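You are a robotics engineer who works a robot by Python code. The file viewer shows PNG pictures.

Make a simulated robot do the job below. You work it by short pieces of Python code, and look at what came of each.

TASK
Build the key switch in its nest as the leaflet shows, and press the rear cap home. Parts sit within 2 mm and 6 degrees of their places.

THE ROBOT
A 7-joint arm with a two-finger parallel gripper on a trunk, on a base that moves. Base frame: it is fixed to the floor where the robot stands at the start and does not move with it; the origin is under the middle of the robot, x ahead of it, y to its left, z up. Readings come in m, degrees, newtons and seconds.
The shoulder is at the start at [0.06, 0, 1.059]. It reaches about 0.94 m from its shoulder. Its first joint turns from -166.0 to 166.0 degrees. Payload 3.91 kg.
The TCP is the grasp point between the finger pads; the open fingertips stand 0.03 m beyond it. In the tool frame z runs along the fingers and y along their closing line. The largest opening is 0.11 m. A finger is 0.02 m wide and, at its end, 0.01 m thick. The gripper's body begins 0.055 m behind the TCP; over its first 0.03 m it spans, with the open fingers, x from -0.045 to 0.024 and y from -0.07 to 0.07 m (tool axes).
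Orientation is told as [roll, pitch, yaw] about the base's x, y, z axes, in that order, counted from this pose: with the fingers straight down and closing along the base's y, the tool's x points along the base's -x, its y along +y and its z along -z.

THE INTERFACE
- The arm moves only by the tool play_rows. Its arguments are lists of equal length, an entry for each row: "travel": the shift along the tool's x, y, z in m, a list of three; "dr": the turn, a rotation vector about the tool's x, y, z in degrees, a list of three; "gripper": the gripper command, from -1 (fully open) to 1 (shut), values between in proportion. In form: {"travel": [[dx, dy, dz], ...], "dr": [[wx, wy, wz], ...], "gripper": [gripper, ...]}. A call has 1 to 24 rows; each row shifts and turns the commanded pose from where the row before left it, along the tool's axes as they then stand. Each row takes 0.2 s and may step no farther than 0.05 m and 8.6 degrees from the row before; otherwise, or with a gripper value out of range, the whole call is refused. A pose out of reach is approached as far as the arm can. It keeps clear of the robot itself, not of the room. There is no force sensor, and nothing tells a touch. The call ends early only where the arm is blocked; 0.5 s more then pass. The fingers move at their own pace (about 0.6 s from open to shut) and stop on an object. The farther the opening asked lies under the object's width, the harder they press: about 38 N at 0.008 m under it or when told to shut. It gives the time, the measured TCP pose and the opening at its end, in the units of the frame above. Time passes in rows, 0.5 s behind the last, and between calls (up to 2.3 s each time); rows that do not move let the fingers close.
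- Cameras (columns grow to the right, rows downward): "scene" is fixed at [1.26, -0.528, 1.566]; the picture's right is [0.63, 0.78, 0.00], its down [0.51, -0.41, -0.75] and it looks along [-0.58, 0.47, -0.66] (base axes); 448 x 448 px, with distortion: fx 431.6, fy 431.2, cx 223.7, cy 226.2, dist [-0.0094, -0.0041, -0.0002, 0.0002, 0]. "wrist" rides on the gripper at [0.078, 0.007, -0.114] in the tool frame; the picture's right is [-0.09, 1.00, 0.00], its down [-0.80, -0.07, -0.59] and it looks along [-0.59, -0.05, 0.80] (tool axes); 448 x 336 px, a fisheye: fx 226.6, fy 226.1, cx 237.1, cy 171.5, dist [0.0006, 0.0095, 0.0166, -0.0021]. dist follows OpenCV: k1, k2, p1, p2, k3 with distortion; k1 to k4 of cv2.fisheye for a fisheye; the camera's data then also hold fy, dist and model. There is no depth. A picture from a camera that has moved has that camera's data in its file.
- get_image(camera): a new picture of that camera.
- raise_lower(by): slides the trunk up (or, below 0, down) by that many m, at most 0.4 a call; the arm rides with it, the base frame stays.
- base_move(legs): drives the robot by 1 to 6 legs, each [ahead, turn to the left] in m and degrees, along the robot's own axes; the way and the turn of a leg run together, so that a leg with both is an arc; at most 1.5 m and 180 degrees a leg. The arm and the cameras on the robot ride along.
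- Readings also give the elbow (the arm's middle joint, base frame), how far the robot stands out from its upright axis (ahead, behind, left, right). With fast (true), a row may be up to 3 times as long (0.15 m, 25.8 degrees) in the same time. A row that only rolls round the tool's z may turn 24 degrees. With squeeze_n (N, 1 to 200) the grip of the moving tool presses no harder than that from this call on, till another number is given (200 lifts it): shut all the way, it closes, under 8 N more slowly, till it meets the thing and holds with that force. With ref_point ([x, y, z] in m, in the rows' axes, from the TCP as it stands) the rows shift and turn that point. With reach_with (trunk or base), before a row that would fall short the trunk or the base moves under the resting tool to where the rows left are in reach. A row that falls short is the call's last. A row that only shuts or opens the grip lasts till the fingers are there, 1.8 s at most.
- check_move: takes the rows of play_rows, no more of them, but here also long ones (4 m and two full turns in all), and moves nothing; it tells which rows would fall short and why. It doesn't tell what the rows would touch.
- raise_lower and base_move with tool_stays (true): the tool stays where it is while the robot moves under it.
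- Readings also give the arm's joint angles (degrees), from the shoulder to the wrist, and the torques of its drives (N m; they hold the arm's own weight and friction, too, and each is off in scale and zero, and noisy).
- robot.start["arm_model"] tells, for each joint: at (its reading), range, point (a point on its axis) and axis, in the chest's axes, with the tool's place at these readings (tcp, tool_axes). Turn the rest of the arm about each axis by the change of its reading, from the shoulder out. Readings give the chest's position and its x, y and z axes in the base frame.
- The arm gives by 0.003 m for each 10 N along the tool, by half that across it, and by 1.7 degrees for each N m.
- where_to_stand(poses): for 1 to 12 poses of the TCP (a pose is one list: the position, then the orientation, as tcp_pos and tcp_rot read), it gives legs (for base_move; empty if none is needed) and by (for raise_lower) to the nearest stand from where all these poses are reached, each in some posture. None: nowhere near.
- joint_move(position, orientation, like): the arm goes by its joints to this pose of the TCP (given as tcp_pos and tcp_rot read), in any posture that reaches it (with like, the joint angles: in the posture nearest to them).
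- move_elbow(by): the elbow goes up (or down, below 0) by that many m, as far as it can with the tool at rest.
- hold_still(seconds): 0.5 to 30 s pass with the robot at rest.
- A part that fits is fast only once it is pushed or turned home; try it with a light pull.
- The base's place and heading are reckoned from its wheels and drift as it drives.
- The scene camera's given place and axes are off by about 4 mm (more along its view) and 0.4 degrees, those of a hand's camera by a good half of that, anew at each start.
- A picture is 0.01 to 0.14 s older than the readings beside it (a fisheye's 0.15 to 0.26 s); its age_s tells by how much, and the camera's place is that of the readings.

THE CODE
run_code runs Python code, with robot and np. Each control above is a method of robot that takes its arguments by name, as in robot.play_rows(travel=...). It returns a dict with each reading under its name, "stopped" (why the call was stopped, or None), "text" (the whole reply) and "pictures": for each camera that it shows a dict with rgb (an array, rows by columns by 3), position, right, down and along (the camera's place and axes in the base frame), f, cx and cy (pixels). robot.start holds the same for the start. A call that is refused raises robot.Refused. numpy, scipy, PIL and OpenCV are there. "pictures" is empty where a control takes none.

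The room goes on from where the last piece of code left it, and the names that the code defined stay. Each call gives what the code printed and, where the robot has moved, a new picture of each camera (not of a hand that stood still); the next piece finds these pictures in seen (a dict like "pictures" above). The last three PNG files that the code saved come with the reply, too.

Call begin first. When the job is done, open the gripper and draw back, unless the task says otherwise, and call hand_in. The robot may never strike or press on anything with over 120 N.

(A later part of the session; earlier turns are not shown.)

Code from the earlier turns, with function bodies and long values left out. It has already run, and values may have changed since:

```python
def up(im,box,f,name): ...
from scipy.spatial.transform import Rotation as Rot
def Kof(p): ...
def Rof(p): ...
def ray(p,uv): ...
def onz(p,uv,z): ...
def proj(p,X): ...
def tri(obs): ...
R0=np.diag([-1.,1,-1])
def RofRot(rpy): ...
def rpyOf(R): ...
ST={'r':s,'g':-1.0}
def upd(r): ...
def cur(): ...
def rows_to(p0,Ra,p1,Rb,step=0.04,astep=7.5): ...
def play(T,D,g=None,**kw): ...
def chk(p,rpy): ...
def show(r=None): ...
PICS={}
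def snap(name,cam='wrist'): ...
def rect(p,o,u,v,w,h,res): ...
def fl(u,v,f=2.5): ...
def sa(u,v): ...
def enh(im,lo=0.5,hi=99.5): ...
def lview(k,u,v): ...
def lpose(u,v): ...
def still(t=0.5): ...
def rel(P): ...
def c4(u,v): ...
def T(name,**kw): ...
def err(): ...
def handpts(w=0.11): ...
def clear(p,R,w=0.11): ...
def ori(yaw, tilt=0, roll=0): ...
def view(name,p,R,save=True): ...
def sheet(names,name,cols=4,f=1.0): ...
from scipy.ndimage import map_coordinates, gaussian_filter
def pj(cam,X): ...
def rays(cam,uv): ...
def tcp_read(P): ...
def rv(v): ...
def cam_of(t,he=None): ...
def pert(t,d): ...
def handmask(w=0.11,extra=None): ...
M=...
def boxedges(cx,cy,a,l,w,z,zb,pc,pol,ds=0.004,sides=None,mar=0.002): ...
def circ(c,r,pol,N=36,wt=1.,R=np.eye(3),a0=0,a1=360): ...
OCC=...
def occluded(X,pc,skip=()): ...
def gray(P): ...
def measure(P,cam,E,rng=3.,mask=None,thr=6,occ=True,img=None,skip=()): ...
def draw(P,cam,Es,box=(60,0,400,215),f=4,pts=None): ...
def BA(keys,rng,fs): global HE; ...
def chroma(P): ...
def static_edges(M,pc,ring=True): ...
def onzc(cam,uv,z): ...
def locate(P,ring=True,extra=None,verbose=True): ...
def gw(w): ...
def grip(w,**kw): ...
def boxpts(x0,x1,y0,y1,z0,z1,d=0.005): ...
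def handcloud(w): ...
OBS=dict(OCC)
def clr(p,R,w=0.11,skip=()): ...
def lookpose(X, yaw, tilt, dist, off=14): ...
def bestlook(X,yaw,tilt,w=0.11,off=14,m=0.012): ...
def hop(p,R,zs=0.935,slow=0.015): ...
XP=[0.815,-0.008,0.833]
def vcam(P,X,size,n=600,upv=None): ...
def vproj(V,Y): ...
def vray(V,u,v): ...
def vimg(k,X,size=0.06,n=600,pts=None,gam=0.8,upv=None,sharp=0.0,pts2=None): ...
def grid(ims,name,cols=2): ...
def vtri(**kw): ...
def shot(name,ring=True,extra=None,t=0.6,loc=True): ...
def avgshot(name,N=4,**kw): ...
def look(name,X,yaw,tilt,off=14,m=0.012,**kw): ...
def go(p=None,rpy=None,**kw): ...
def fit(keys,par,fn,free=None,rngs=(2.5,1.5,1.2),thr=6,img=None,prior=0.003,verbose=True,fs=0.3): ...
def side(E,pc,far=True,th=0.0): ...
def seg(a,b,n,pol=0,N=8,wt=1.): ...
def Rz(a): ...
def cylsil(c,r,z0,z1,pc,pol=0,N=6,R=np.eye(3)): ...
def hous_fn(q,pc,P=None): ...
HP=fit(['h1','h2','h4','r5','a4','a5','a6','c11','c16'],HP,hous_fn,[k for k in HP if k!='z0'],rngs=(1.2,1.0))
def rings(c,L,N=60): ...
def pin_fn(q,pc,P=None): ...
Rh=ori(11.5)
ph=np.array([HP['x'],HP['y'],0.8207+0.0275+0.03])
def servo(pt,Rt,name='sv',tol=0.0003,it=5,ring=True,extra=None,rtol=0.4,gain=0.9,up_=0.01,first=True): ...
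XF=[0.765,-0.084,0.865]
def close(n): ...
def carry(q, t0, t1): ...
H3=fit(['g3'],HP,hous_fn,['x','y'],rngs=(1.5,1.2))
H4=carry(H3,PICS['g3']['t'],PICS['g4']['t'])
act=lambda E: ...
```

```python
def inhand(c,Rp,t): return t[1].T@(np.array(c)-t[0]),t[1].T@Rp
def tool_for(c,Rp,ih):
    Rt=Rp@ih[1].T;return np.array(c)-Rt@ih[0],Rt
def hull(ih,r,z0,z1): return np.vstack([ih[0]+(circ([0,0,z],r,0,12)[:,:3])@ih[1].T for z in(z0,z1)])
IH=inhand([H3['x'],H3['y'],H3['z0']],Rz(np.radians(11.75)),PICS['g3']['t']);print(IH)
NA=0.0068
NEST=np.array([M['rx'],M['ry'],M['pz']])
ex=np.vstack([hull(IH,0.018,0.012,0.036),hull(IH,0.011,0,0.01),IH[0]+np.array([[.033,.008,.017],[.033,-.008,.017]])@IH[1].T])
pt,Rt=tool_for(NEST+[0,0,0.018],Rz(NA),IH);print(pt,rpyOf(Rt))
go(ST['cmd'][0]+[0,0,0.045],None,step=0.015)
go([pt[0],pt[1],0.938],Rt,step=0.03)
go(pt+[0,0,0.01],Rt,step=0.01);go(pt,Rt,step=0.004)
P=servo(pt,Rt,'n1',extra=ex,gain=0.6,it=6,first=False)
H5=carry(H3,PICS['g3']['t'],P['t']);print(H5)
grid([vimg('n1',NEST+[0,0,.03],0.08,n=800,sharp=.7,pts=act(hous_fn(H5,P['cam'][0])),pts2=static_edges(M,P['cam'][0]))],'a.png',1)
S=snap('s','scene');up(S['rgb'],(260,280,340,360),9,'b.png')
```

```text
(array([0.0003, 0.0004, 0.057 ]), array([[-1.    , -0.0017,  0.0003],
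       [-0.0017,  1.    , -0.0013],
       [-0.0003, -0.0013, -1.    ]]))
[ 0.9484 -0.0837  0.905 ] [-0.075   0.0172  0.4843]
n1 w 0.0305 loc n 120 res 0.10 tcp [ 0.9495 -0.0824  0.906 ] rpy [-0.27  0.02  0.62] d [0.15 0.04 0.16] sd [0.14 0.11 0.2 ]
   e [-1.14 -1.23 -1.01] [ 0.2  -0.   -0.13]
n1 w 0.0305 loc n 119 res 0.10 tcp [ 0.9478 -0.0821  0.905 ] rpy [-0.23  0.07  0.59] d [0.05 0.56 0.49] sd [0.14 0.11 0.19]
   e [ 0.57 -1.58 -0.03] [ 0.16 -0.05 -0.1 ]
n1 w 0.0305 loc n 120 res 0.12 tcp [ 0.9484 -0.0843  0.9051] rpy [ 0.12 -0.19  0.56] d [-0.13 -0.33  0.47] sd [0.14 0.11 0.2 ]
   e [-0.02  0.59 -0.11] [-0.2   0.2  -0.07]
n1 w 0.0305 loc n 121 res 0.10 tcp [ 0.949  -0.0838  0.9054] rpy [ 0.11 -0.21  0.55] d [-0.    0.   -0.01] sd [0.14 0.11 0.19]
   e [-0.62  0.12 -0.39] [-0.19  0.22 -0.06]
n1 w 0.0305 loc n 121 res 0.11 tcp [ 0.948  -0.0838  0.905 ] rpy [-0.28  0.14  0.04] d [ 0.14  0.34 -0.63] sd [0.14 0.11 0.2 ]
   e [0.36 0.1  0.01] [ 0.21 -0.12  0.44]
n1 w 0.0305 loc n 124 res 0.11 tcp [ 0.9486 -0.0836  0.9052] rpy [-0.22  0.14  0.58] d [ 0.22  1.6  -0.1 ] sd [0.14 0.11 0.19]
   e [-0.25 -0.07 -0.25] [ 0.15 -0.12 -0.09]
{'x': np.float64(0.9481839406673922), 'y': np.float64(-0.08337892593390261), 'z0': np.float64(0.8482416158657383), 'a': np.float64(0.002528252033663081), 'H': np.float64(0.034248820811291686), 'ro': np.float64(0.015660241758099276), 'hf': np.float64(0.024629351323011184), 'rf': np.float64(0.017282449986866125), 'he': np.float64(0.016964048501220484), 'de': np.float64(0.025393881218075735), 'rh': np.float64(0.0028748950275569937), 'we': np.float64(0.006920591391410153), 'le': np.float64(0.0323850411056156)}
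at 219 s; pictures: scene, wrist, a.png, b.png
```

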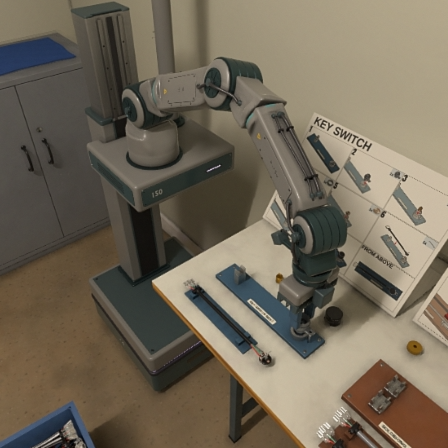

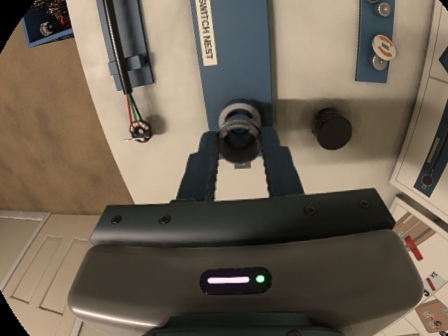

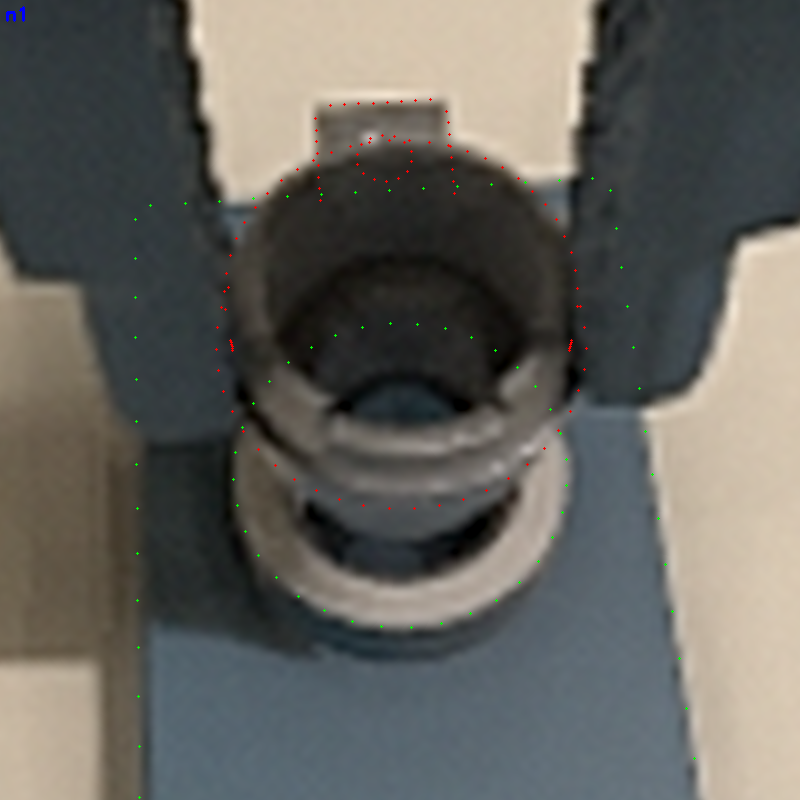

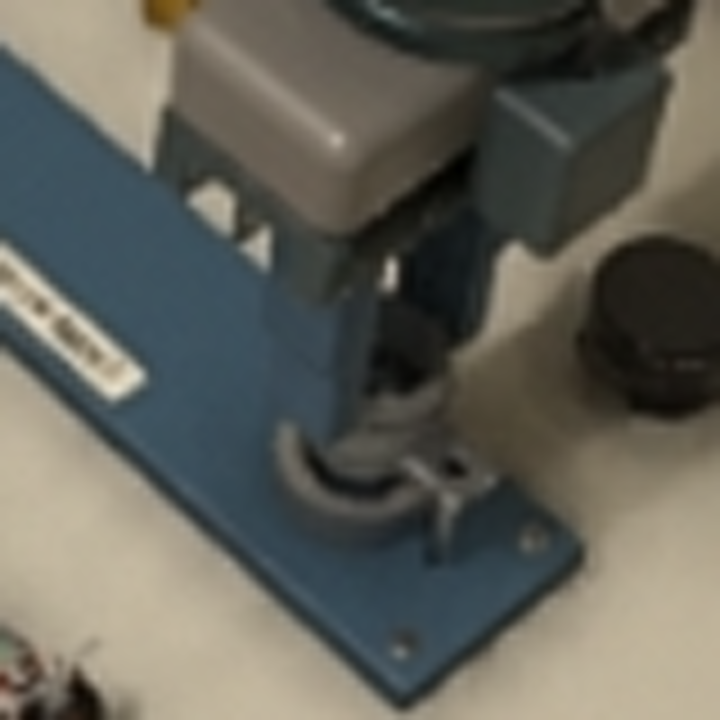

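```python
ims=[]
for i,dz in enumerate((0.007,0.005,0.004,0.002)):
    go(ST['cmd'][0]-[0,0,dz],None,step=0.002)
    P=shot('n2%d'%i,extra=ex);H5=carry(H3,PICS['g3']['t'],P['t']);print('   hous',np.round([H5['x'],H5['y'],H5['z0']],4),np.degrees(H5['a']).round(2),'cmd',ST['cmd'][0],P['tq'])
    ims.append(vimg('n2%d'%i,[H5['x'],H5['y'],H5['z0']+.022],0.06,n=600,sharp=.7,gam=.6,pts=act(hous_fn(H5,P['cam'][0]))))
    if P['t'][0][2]-ST['cmd'][0][2]>0.002: break
grid(ims,'a.png')
S=snap('s','scene');up(S['rgb'],(260,280,340,360),9,'b.png')
```

```text
n20 w 0.0305 loc n 113 res 0.10 tcp [ 0.9479 -0.0836  0.8982] rpy [-0.23  0.1   0.58] d [ 0.13 -0.13 -0.04] sd [0.14 0.11 0.19]
   hous [ 0.9474 -0.0834  0.8412] 0.15 cmd [ 0.9479 -0.0849  0.8971] [0.06, -24.89, -2.16, -7.39, -0.06, -0.07, -0.04]
n21 w 0.0305 loc n 109 res 0.10 tcp [ 0.9484 -0.0835  0.8938] rpy [-0.25  0.15  0.54] d [ 0.39 -0.09  0.41] sd [0.15 0.1  0.19]
   hous [ 0.9479 -0.0833  0.8368] 0.11 cmd [ 0.9479 -0.0849  0.8921] [-0.49, -24.97, -2.26, -7.27, -0.04, 0.01, -0.04]
n22 w 0.0305 loc n 102 res 0.12 tcp [ 0.9473 -0.0835  0.8891] rpy [-0.22  0.14  0.57] d [ 0.28 -0.2  -0.05] sd [0.15 0.11 0.19]
   hous [ 0.9468 -0.0833  0.8321] 0.14 cmd [ 0.9479 -0.0849  0.8881] [-0.53, -24.39, -2.35, -7.77, -0.11, 0.07, -0.02]
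n23 w 0.0305 loc n 104 res 0.11 tcp [ 0.9474 -0.0834  0.8881] rpy [-0.23  0.09  0.6 ] d [ 0.14 -0.9  -0.34] sd [0.15 0.11 0.19]
   hous [ 0.947  -0.0832  0.8311] 0.17 cmd [ 0.9479 -0.0849  0.8861] [-0.53, -24.46, -2.03, -7.1, -0.1, -0.04, -0.06]
at 225 s; pictures: scene, wrist, a.png, b.png
```

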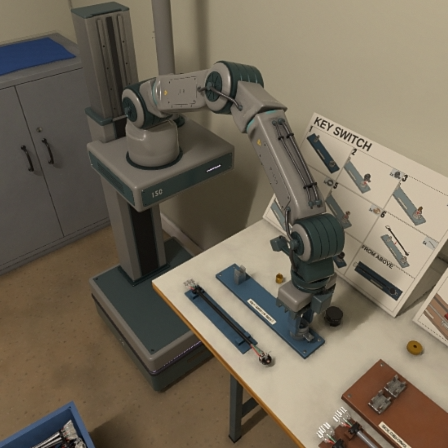

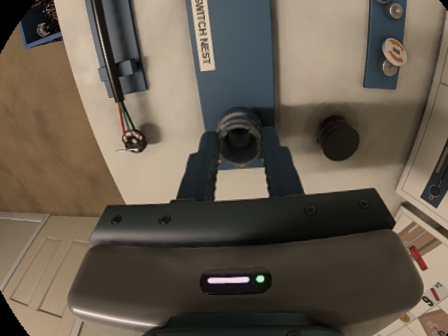

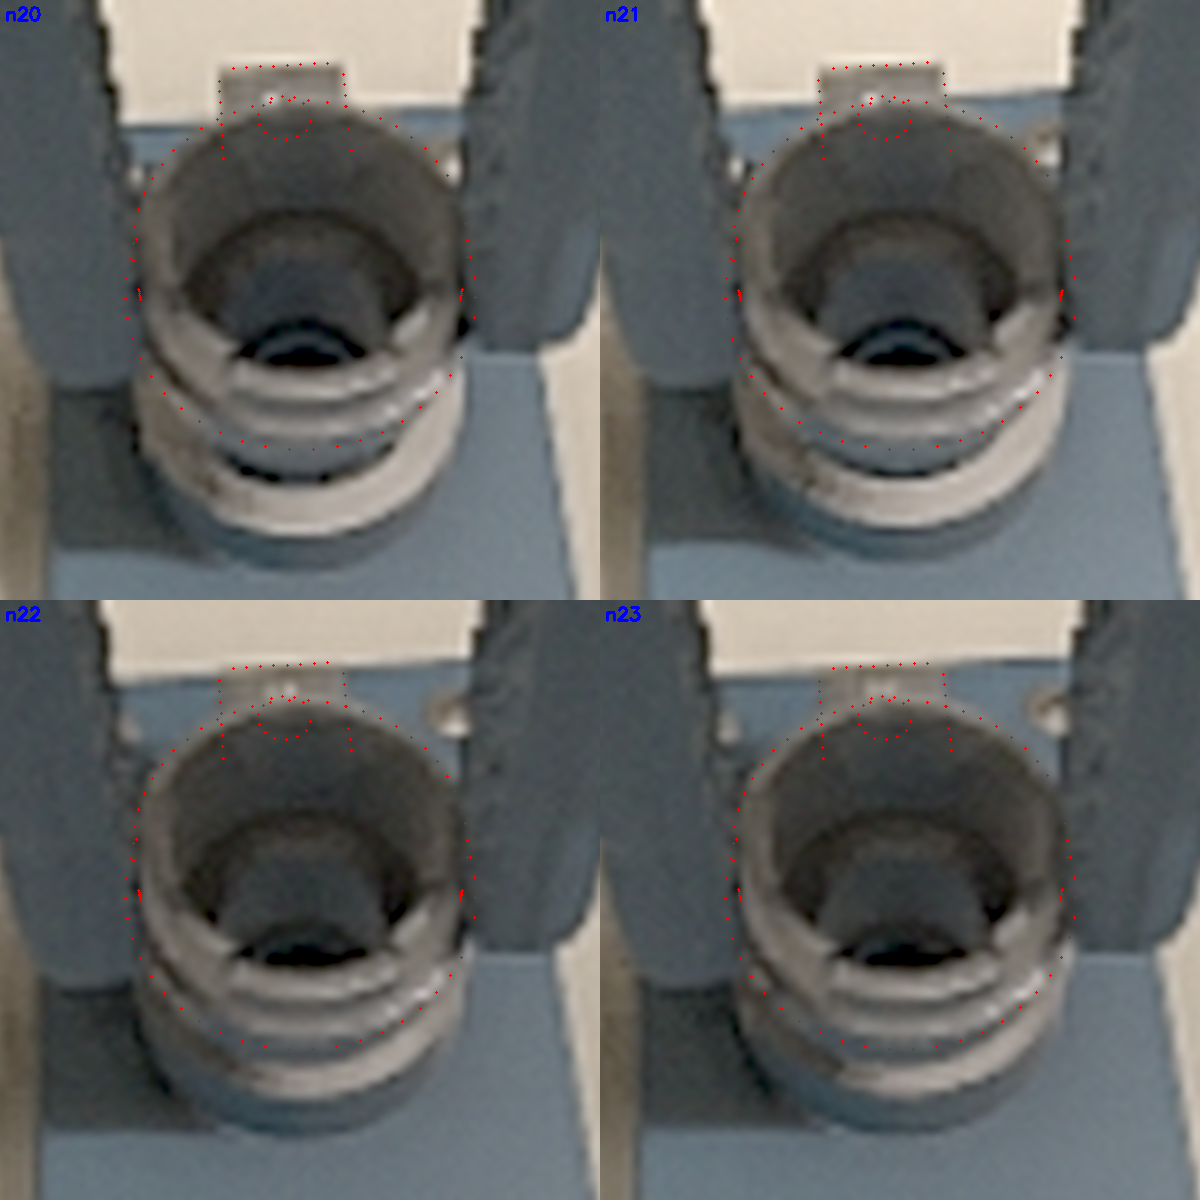

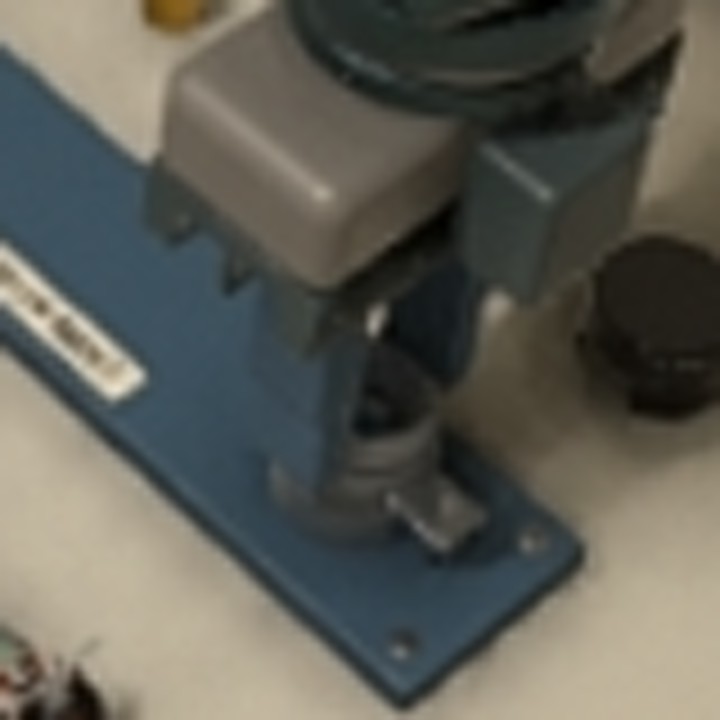

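```python
go(ST['cmd'][0]+[0.0005,0,-0.0015],None,step=0.002)
P=shot('n3',extra=ex);H5=carry(H3,PICS['g3']['t'],P['t']);print('   hous',np.round([H5['x'],H5['y'],H5['z0']],4),'cmd',ST['cmd'][0],P['tq'])
grip(0.05)
go(ST['cmd'][0]+[0,0,0.04],None,step=0.01)
OCC['hous']=OBS['hous']=(0.948,-0.0833,0.018,0.843,0.866)
grip(0.11)
XN=NEST+[0,0,0.028]
look('m1',XN,90,40);look('m2',XN,0,25);look('m3',XN,60,0,off=3)
HN=dict(HP,x=NEST[0],y=NEST[1],z0=0.831,a=NA)
HN=fit(['m1','m2','m3'],HN,hous_fn,['x','y','z0','a'],rngs=(2,1.2))
grid([vimg(k,NEST+[0.005,0,0.02],0.07,n=600,sharp=.7,pts=act(hous_fn(HN,PICS[k]['cam'][0]))) for k in('m1','m2','m3')],'a.png',3)
```

```text
n3 w 0.0305 loc n 102 res 0.13 tcp [ 0.9485 -0.083   0.8879] rpy [-0.22  0.03  0.56] d [0.15 0.38 0.11] sd [0.15 0.1  0.19]
   hous [ 0.9482 -0.0828  0.8309] cmd [ 0.9484 -0.0849  0.8846] [-0.63, -22.34, -1.24, -6.13, 0.01, -0.24, -0.03]
width 0.0504
width 0.1098
m1 w 0.1098 loc n 87 res 0.14 tcp [ 0.9536 -0.025   0.8799] rpy [ -0.07 -40.18  89.81] d [-0.24  0.16 -0.  ] sd [0.13 0.26 0.17]
m2 w 0.1098 loc n 67 res 0.13 tcp [ 1.0051 -0.0881  0.8687] rpy [ -0.04 -25.18   0.06] d [-0.17 -1.03  0.87] sd [0.16 0.11 0.24]
m3 w 0.1098 loc n 93 res 0.10 tcp [ 0.9892 -0.0217  0.8845] rpy [-0.2   0.08 59.74] d [-0.78  0.03  0.13] sd [0.14 0.1  0.2 ]
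x=948.45(0.03) y=-83.29(0.03) z0=831.32(0.04) a=1.44(0.14) | n [65, 49, 106] res [0.4, 0.33, 0.35]
at 247 s; pictures: scene, wrist, a.png
```

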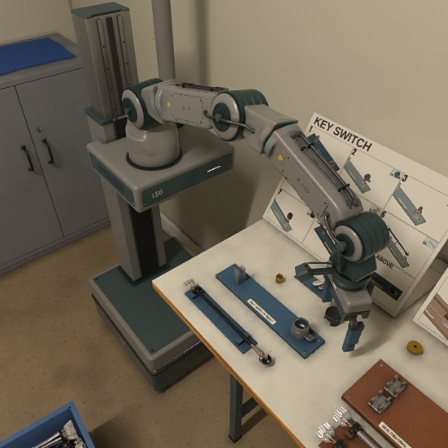

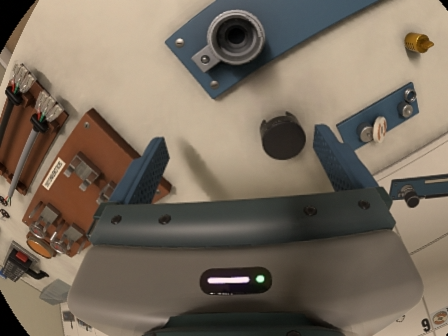

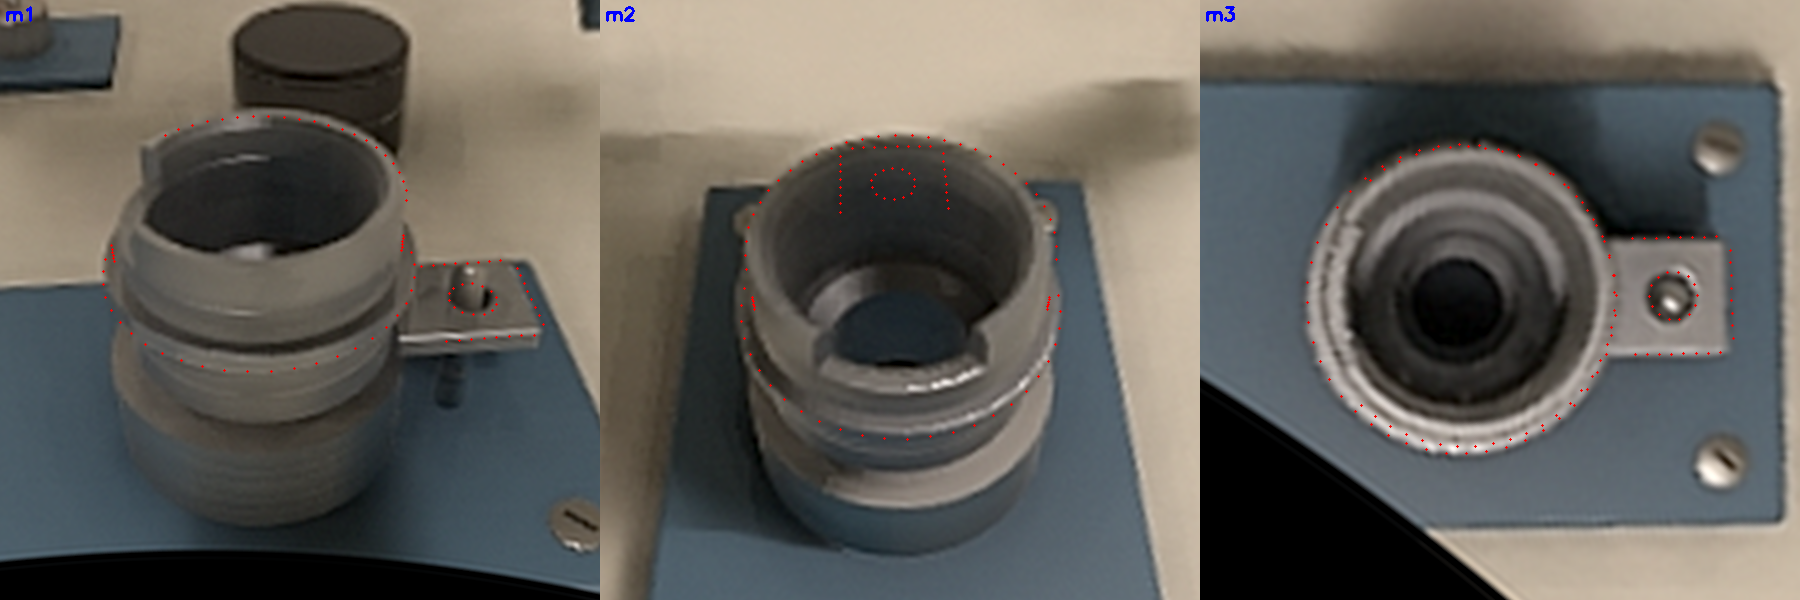

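```python
KP=['h1','h2','h3','h4','r5','r2']
grid([vimg(k,XP,0.04,n=600,sharp=.7) for k in KP],'a.png',3)
def yel(P):
    a=P['rgb'].astype(float);return gaussian_filter(-(a[...,0]*.5+a[...,1]*.5-a[...,2]),0.4)
```

```text
at 247 s; pictures: a.png
```

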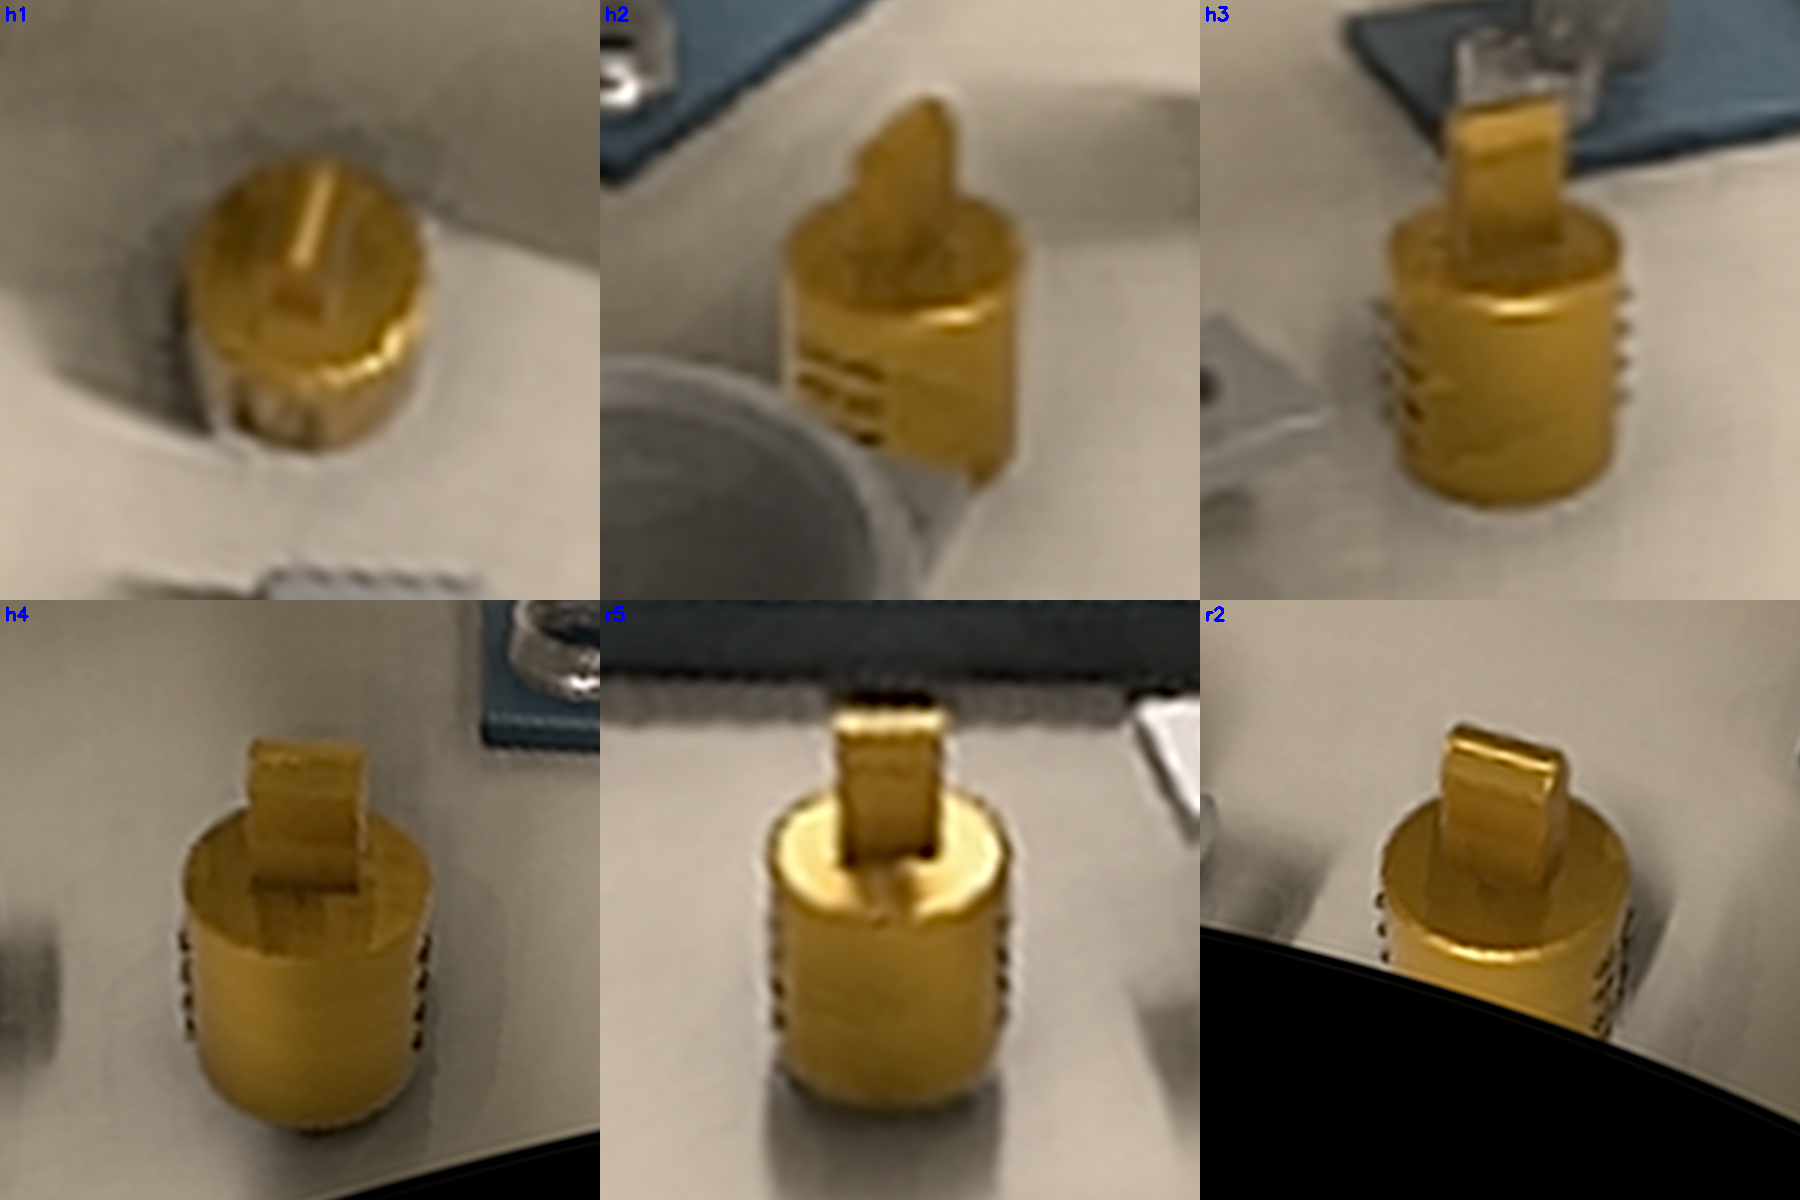

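```python
t1=vtri(h3=(250,110),h4=(250,142),r5=(345,107),r2=(250,126),h1=(300,262))
t2=vtri(h3=(363,98),h4=(363,145),r5=(233,106),r2=(362,155),h1=(325,172))
print(np.degrees(np.arctan2(*(t2-t1)[[1,0]])),np.linalg.norm(t2-t1),(t1+t2)/2)
def plug_fn(q,pc,P=None):
    R=Rz(q['a']);c=np.array([q['x'],q['y'],q['z0']]);Z=np.array([0,0,1.]);ex,ey=R[:,0],R[:,1]
    E=[cylsil(c,q['r'],0.002,q['h']-.001,pc,1,8),side(circ(c+Z*.0005,q['r']-.0003,1,24),pc,False,-0.1),side(circ(c+Z*q['h'],q['r']-.0002,1,36),pc,True,0)]
    s_=1 if (pc-c)@ey<0 else -1
    E.append(seg(c+Z*q['H']-ex*q['tl']+s_*ey*.0005,c+Z*q['H']+ex*q['tl']+s_*ey*.0005,Z,1,8))
    for e in(-1,1):
        s2=1 if ((pc-c)@ex*e>0)==((pc-c)@ey<0) else -1
        s2=s_ if (pc-c)@ex*e>q['tl'] else -s_
        b=c+e*ex*q['tl']+s2*ey*q['tw'];E.append(seg(b+Z*(q['H']-.006),b+Z*(q['H']-.001),e*ex,1,5))
    return np.vstack(E)
c=(t1+t2)/2
PL=dict(x=c[0],y=c[1],z0=0.8207,a=np.arctan2(*(t2-t1)[[1,0]]),r=0.0077,h=0.0165,H=c[2]-.8207,tl=0.0035,tw=0.0015)
PL=fit(['h3','h4','r5','r2','c16','m3'],PL,plug_fn,['x','y','a','r','h','H','tl'],rngs=(2,1.5),img=yel,thr=10)
grid([vimg(k,XP,0.04,n=600,sharp=.7,pts=act(plug_fn(PL,PICS[k]['cam'][0]))) for k in KP],'a.png',3)
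```

```text
[ 0.812  -0.0089  0.8474] [array([11.,  6.]), array([ -1., -13.]), array([2., 3.]), array([-2.,  0.]), array([1., 4.])]
[ 0.819  -0.0088  0.8473] [array([-0.,  1.]), array([ 2., -8.]), array([4., 5.]), array([-5.,  5.]), array([ 5., -6.])]
0.4074704635005818 0.006944499759026111 [ 0.8155 -0.0088  0.8474]
x=815.49(0.03) y=-8.23(0.05) a=-1.68(2.20) r=7.56(0.04) h=16.79(0.10) H=26.32(0.09) tl=3.33(0.05) | n [51, 23, 57, 17, 52, 48] res [0.26, 0.35, 0.34, 0.67, 0.37, 0.3]
at 247 s; pictures: a.png
```

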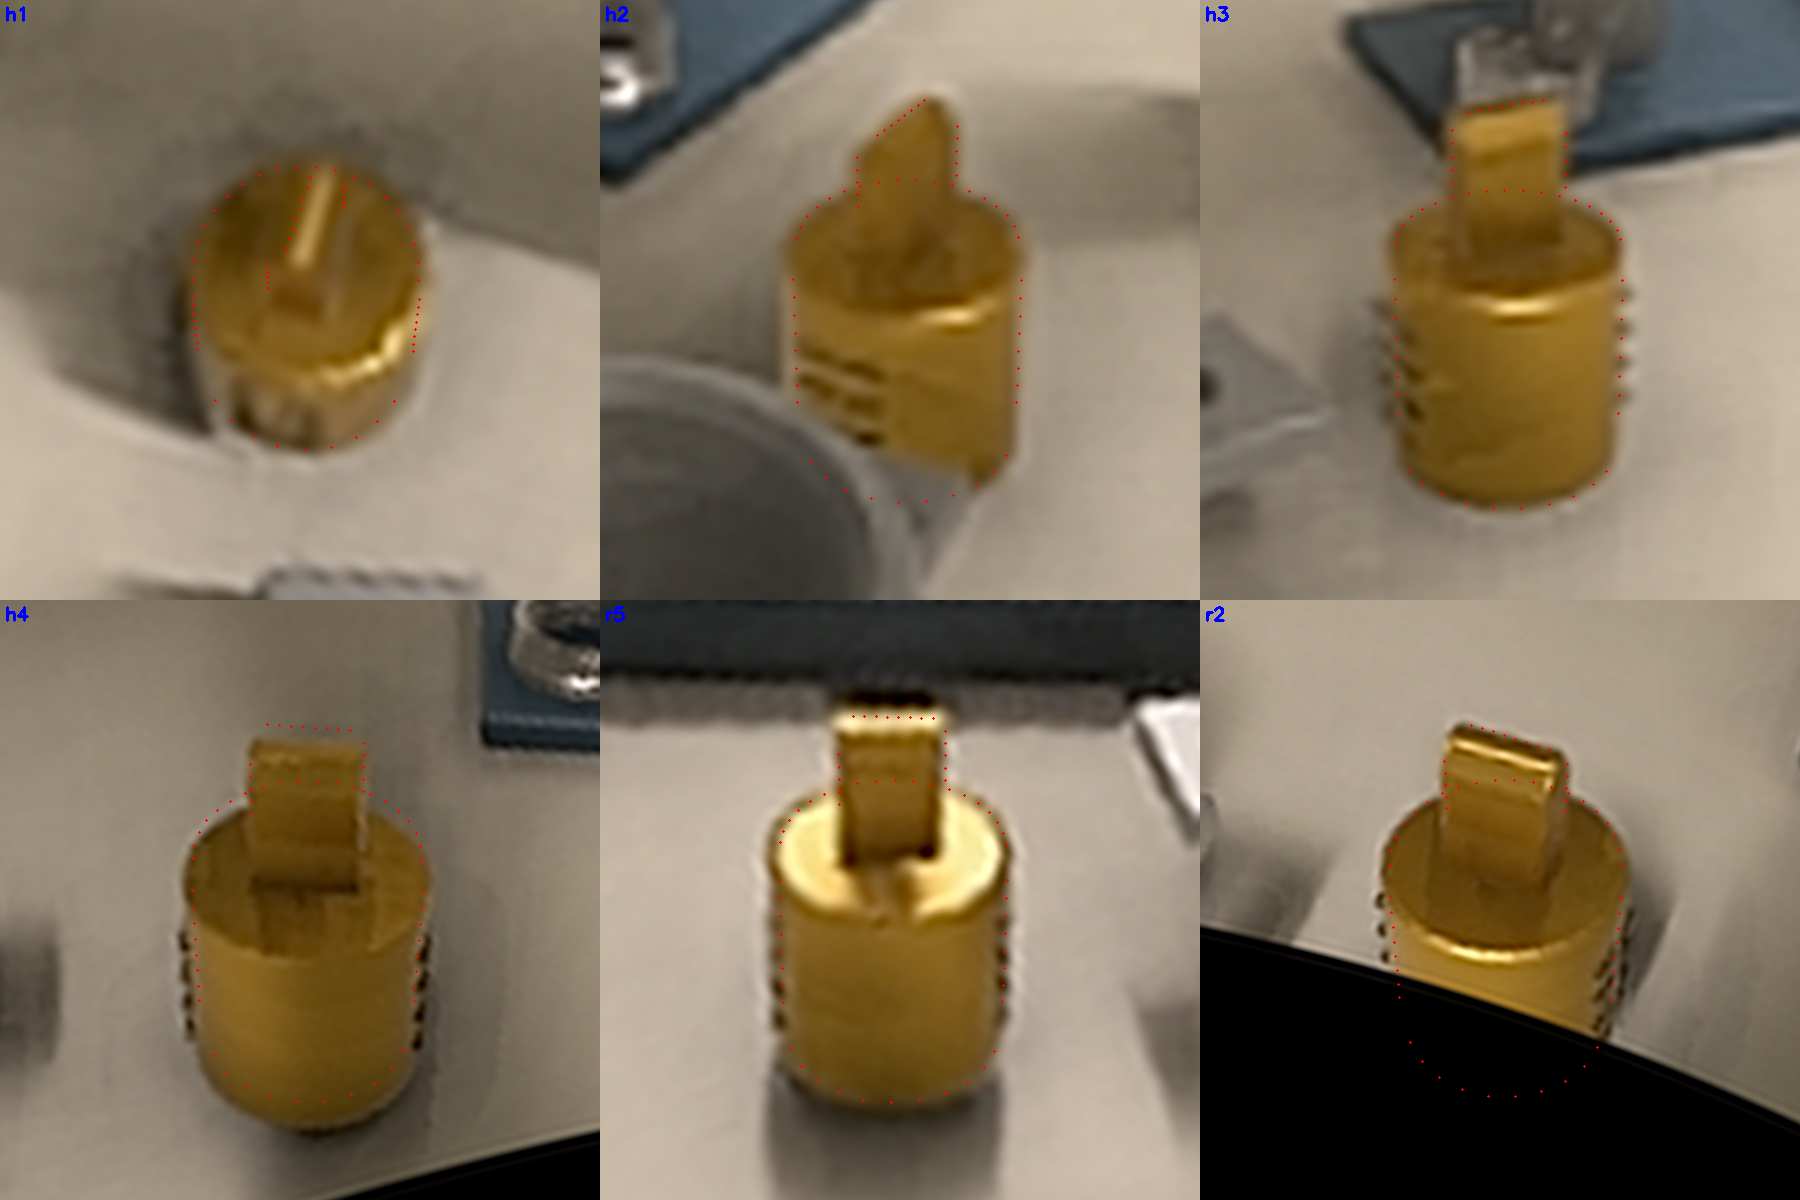

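```python
p,R=ST['cmd'];go([p[0],p[1],0.94],R,step=0.025);go([0.85,-0.02,0.94],ori(0));grip(0.018)
r=upd(robot.move_elbow(by=0.05));show()
pg=np.array([0.8155,-0.0084,0.8207+0.0263-0.0058+0.03]);Rg=ori(0)
hop(pg+[0,0,0.012],Rg);go(pg,Rg,step=0.004)
P=servo(pg,Rg,'p1',gain=0.6,it=6,first=False,tol=0.00035)
Q=fit(['p1'],PL,plug_fn,['x','y'],rngs=(2,1.5),img=yel,thr=10)
grid([vimg('p1',XP,0.05,n=700,sharp=.7,pts=act(plug_fn(PL,P['cam'][0])))],'a.png',1)
```

```text
width 0.0225
t 255.3 pos [0.851, -0.0208, 0.9405] rot [0.0, 0.0, 0.0] w 0.0184 q [-12.8, 41.3, -22.3, 88.1, 17.9, 54.2, -15.1] tq [-0.6, -19.77, -2.07, -6.86, -0.01, 0.05, -0.04]
p1 w 0.0184 loc n 89 res 0.15 tcp [ 0.8162 -0.0078  0.8716] rpy [0.02 0.02 0.03] d [0.94 0.08 0.53] sd [0.13 0.14 0.16]
   e [-0.74 -0.6  -0.41] [-0.02 -0.02 -0.03]
p1 w 0.0184 loc n 89 res 0.14 tcp [ 0.8159 -0.0079  0.8709] rpy [-0.03  0.03  0.05] d [ 0.85 -0.14 -0.09] sd [0.13 0.14 0.16]
   e [-0.41 -0.5   0.34] [ 0.03 -0.03 -0.05]
p1 w 0.0184 loc n 90 res 0.16 tcp [ 0.8158 -0.0086  0.8722] rpy [-0.04  0.07  0.03] d [0.54 0.69 0.51] sd [0.13 0.14 0.16]
   e [-0.27  0.17 -0.99] [ 0.04 -0.07 -0.03]
p1 w 0.0184 loc n 90 res 0.13 tcp [ 0.8161 -0.0083  0.871 ] rpy [-0.    0.02  0.05] d [ 0.41 -0.7   0.56] sd [0.13 0.14 0.16]
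   e [-0.59 -0.07  0.25] [ 0.   -0.02 -0.05]
p1 w 0.0184 loc n 90 res 0.16 tcp [ 0.8157 -0.0084  0.8713] rpy [0.01 0.02 0.06] d [ 0.87 -0.03  0.14] sd [0.13 0.14 0.16]
   e [-0.25  0.01 -0.09] [-0.01 -0.02 -0.06]
x=815.52(3.00) y=-7.54(0.23) | n [2] res [0.01]
at 268 s; pictures: scene, wrist, a.png
```

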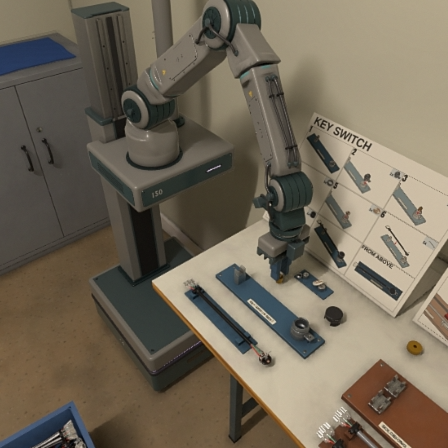

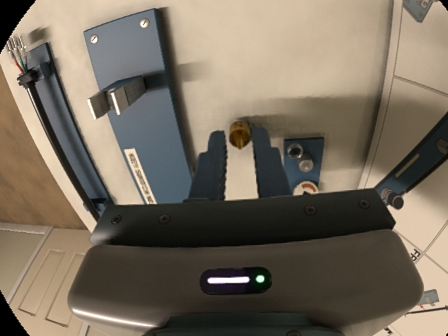

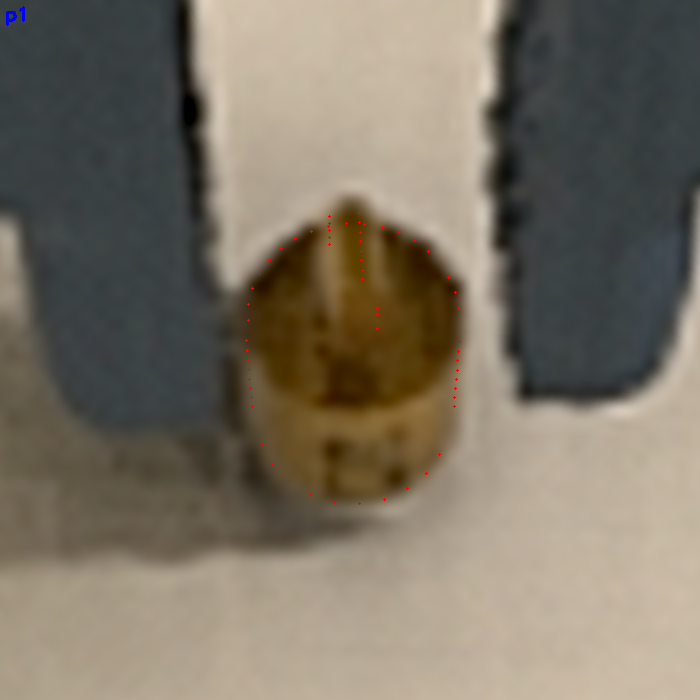

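```python
close(12)
P=avgshot('p2')
go(ST['cmd'][0]+[0,0,0.015],None,step=0.004)
P=avgshot('p3')
Q2=dict(PL,y=-0.0083,a=0.)
Q3=carry(Q2,PICS['p2']['t'],PICS['p3']['t'])
for k in('p2','p3'): PICS[k]['mask']=np.zeros((336,448),np.uint8)
def plug_lo(q,pc,P=None):
    c=np.array([q['x'],q['y'],q['z0']]);Z=np.array([0,0,1.])
    return np.vstack([side(circ(c+Z*.0005,q['r']-.0003,1,36),pc,False,-0.1)])
Q2=fit(['p2'],Q2,plug_lo,['x','y'],rngs=(2,1.5),img=yel,thr=6);Q3=fit(['p3'],Q3,plug_lo,['x','y'],rngs=(2,1.5),img=yel,thr=6)
for k,q in(('p2',Q2),('p3',Q3)): print(inhand([q['x'],q['y'],q['z0']],np.eye(3),PICS[k]['t'])[0])
grid([vimg(k,[q['x'],q['y'],q['z0']+.012],0.04,n=700,sharp=.7,gam=.6,pts=act(plug_fn(q,PICS[k]['cam'][0]))) for k,q in(('p2',Q2),('p3',Q3))],'a.png',2)
S=snap('s','scene');up(S['rgb'],(245,235,315,305),10,'b.png')
```

```text
closed 0.0032
p2 w 0.0032 loc n 95 res 0.18 tcp [ 0.816  -0.0082  0.8711] rpy [0.   0.08 0.06] d [ 0.9  -0.12  0.13] sd [0.13 0.14 0.16]
p3 w 0.0032 loc n 105 res 0.15 tcp [ 0.8145 -0.0079  0.8868] rpy [-0.03  0.07  0.06] d [-0.    0.01 -0.04] sd [0.14 0.15 0.18]
x=815.91(0.14) y=-8.29(0.16) | n [12] res [0.1]
x=814.13(0.12) y=-8.21(0.14) | n [14] res [0.1]
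[ 0.     -0.0001  0.0504]
[ 0.0003 -0.0003  0.0504]
at 272 s; pictures: scene, wrist, a.png, b.png
```

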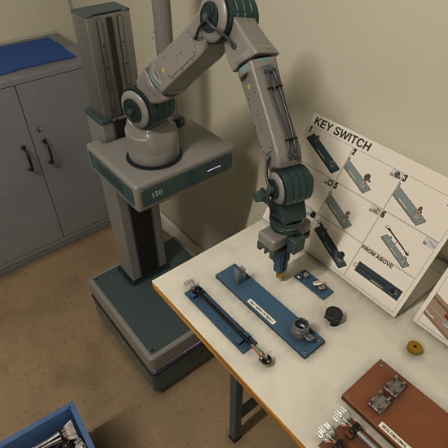

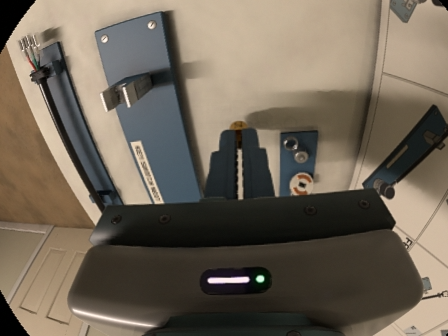

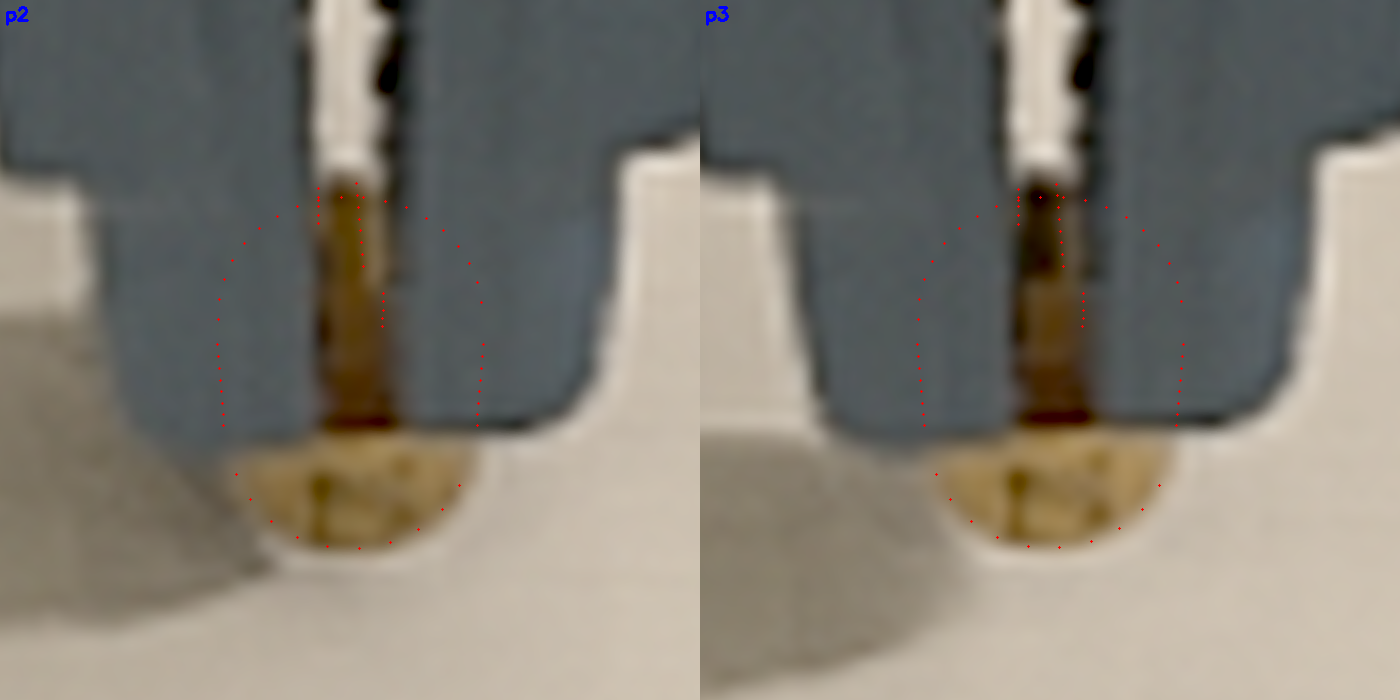

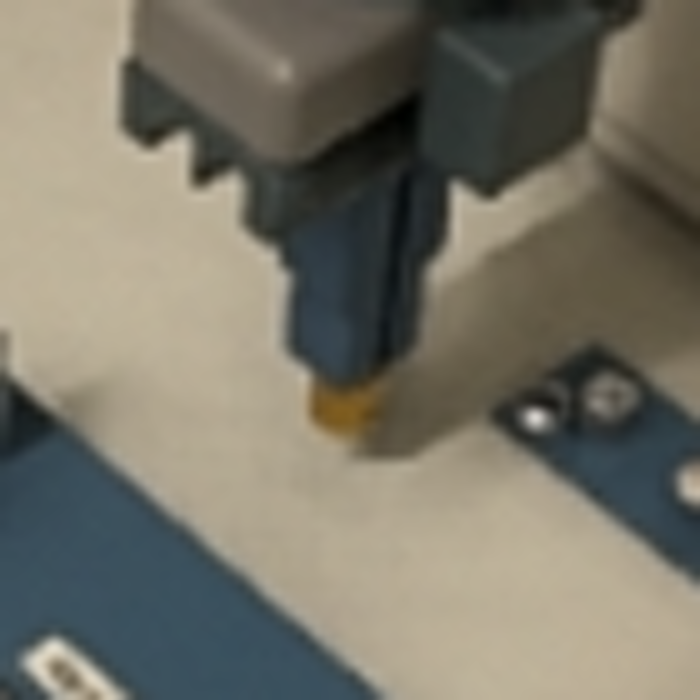

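```python
OBS.pop('plug')
IP=(np.array([0.0002,-0.0002,0.0504]),R0.T@np.eye(3))
HC=np.array([0.9483,-0.0833,0.8312])
Rt=ori(0.4);pt=HC+[0,0,0.021]-Rt@IP[0];print(pt)
go(ST['cmd'][0]+[0,0,0.05],None,step=0.015)
go([pt[0],pt[1],0.935],Rt,step=0.03)
go(pt+[0,0,0.022],Rt,step=0.005)
P=shot('p4');e=pt+[0,0,0.022]-P['t'][0];print(e*1e3)
go(ST['cmd'][0]+e*0.7-[0,0,0.022],Rt,step=0.004)
P=servo(pt,Rt,'p5',gain=0.6,it=6,first=False,tol=0.0003,up_=0.008)
Q=carry(Q3,PICS['p3']['t'],P['t'])
grid([vimg('p5',HC+[0,0,.028],0.06,n=700,sharp=.7,gam=.6,pts=act(plug_fn(Q,P['cam'][0])),pts2=act(hous_fn(HN,P['cam'][0])))],'a.png',1)
S=snap('s','scene');up(S['rgb'],(260,280,340,360),9,'b.png')
```

```text
[ 0.9485 -0.0831  0.9026]
p4 w 0.0032 loc n 132 res 0.11 tcp [ 0.95   -0.0839  0.9265] rpy [-0.28 -0.08  0.49] d [ 0.02 -0.43 -0.11] sd [0.16 0.13 0.21]
[-1.532   0.7677 -1.9488]
p5 w 0.0032 loc n 123 res 0.13 tcp [ 0.9482 -0.082   0.902 ] rpy [-0.24 -0.11  0.47] d [-0.76  0.35 -0.04] sd [0.14 0.11 0.2 ]
   e [ 0.29 -1.12  0.56] [ 0.24  0.11 -0.07]
p5 w 0.0032 loc n 128 res 0.11 tcp [ 0.9478 -0.0829  0.902 ] rpy [-0.28 -0.08  0.48] d [ 0.04 -0.45  0.73] sd [0.13 0.1  0.19]
   e [ 0.7  -0.24  0.63] [ 0.28  0.09 -0.08]
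p5 w 0.0032 loc n 126 res 0.10 tcp [ 0.9483 -0.0831  0.903 ] rpy [0.04 0.26 0.5 ] d [ 0.58  0.01 -0.13] sd [0.13 0.11 0.19]
   e [ 0.2   0.01 -0.4 ] [-0.04 -0.26 -0.1 ]
at 283 s; pictures: scene, wrist, a.png, b.png
```

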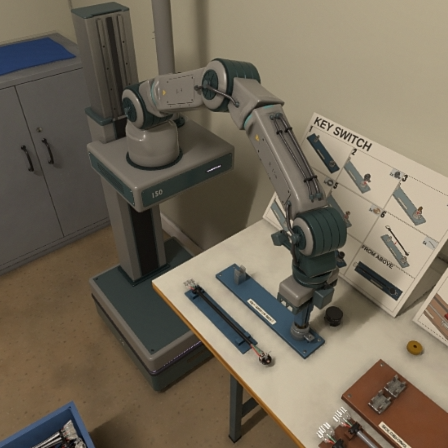

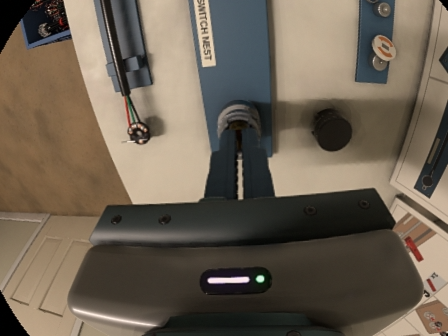

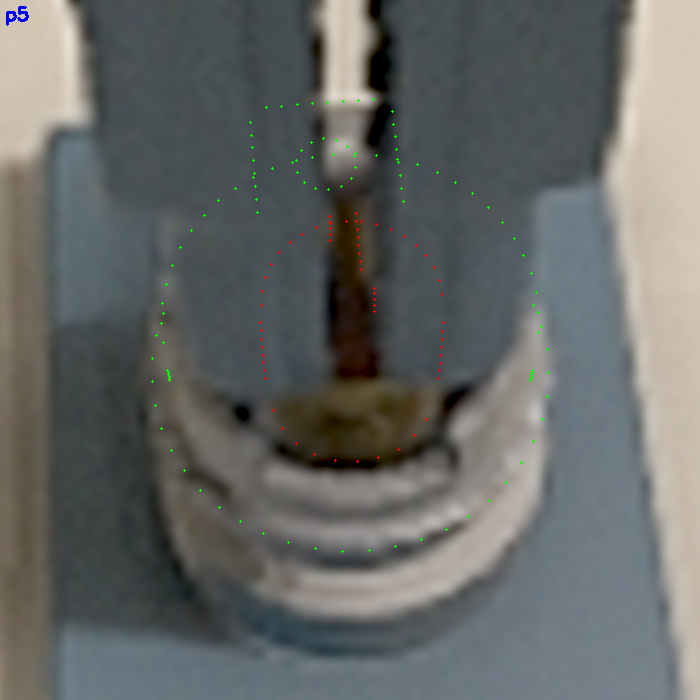

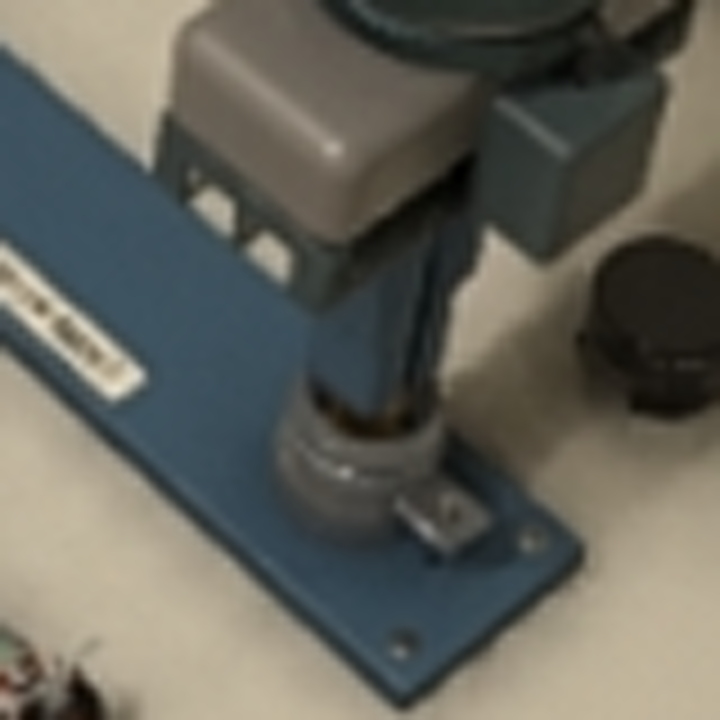

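```python
def stepdown(dzs,name,xy=None,extra=None,lag=0.0012,gain=0.5):
    P=PICS[LAST[0]];off0=P['t'][0][2]-ST['cmd'][0][2]
    for i,dz in enumerate(dzs):
        e=np.zeros(3)
        if xy is not None: e[:2]=gain*(np.array(xy[:2])-P['t'][0][:2])
        go(ST['cmd'][0]+e-[0,0,dz],None,step=0.002)
        P=shot(name+str(i),extra=extra);off=P['t'][0][2]-ST['cmd'][0][2]
        print('    lag %.2f'%((off-off0)*1e3),'tq',P['tq']);LAST[0]=name+str(i)
        if off-off0>lag: break
    return P
LAST=['p5']
P=stepdown([0.005,0.0015,0.001,0.001,0.001],'p6',xy=pt,lag=0.0016)
Q=carry(Q3,PICS['p3']['t'],P['t'])
grid([vimg(LAST[0],HC+[0,0,.028],0.06,n=700,sharp=.7,gam=.6,pts=act(plug_fn(Q,P['cam'][0])),pts2=act(hous_fn(HN,P['cam'][0])))],'a.png',1)
```

```text
p60 w 0.0032 loc n 123 res 0.11 tcp [ 0.9483 -0.0821  0.8976] rpy [0.02 0.28 0.5 ] d [ 0.47 -0.24 -0.18] sd [0.13 0.1  0.18]
    lag -0.37 tq [-0.5, -24.98, -1.86, -7.32, -0.06, -0.06, 0.01]
p61 w 0.0032 loc n 128 res 0.09 tcp [ 0.9485 -0.0835  0.8963] rpy [0.01 0.25 0.48] d [ 0.4  -0.4   0.69] sd [0.13 0.1  0.18]
    lag -0.17 tq [-0.48, -24.73, -1.6, -7.33, -0.07, 0.02, 0.0]
p62 w 0.0032 loc n 127 res 0.10 tcp [ 0.9479 -0.0828  0.8964] rpy [0.02 0.22 0.49] d [ 0.57 -0.32 -0.3 ] sd [0.13 0.1  0.18]
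    lag 0.91 tq [-0.64, -24.42, -1.57, -7.17, -0.01, 0.0, -0.09]
p63 w 0.0032 loc n 126 res 0.14 tcp [ 0.9485 -0.0825  0.8963] rpy [0.01 0.21 0.48] d [ 0.77 -1.02 -0.22] sd [0.13 0.1  0.19]
    lag 1.81 tq [-0.76, -22.08, -1.2, -6.43, -0.02, -0.16, -0.05]
at 288 s; pictures: scene, wrist, a.png
```

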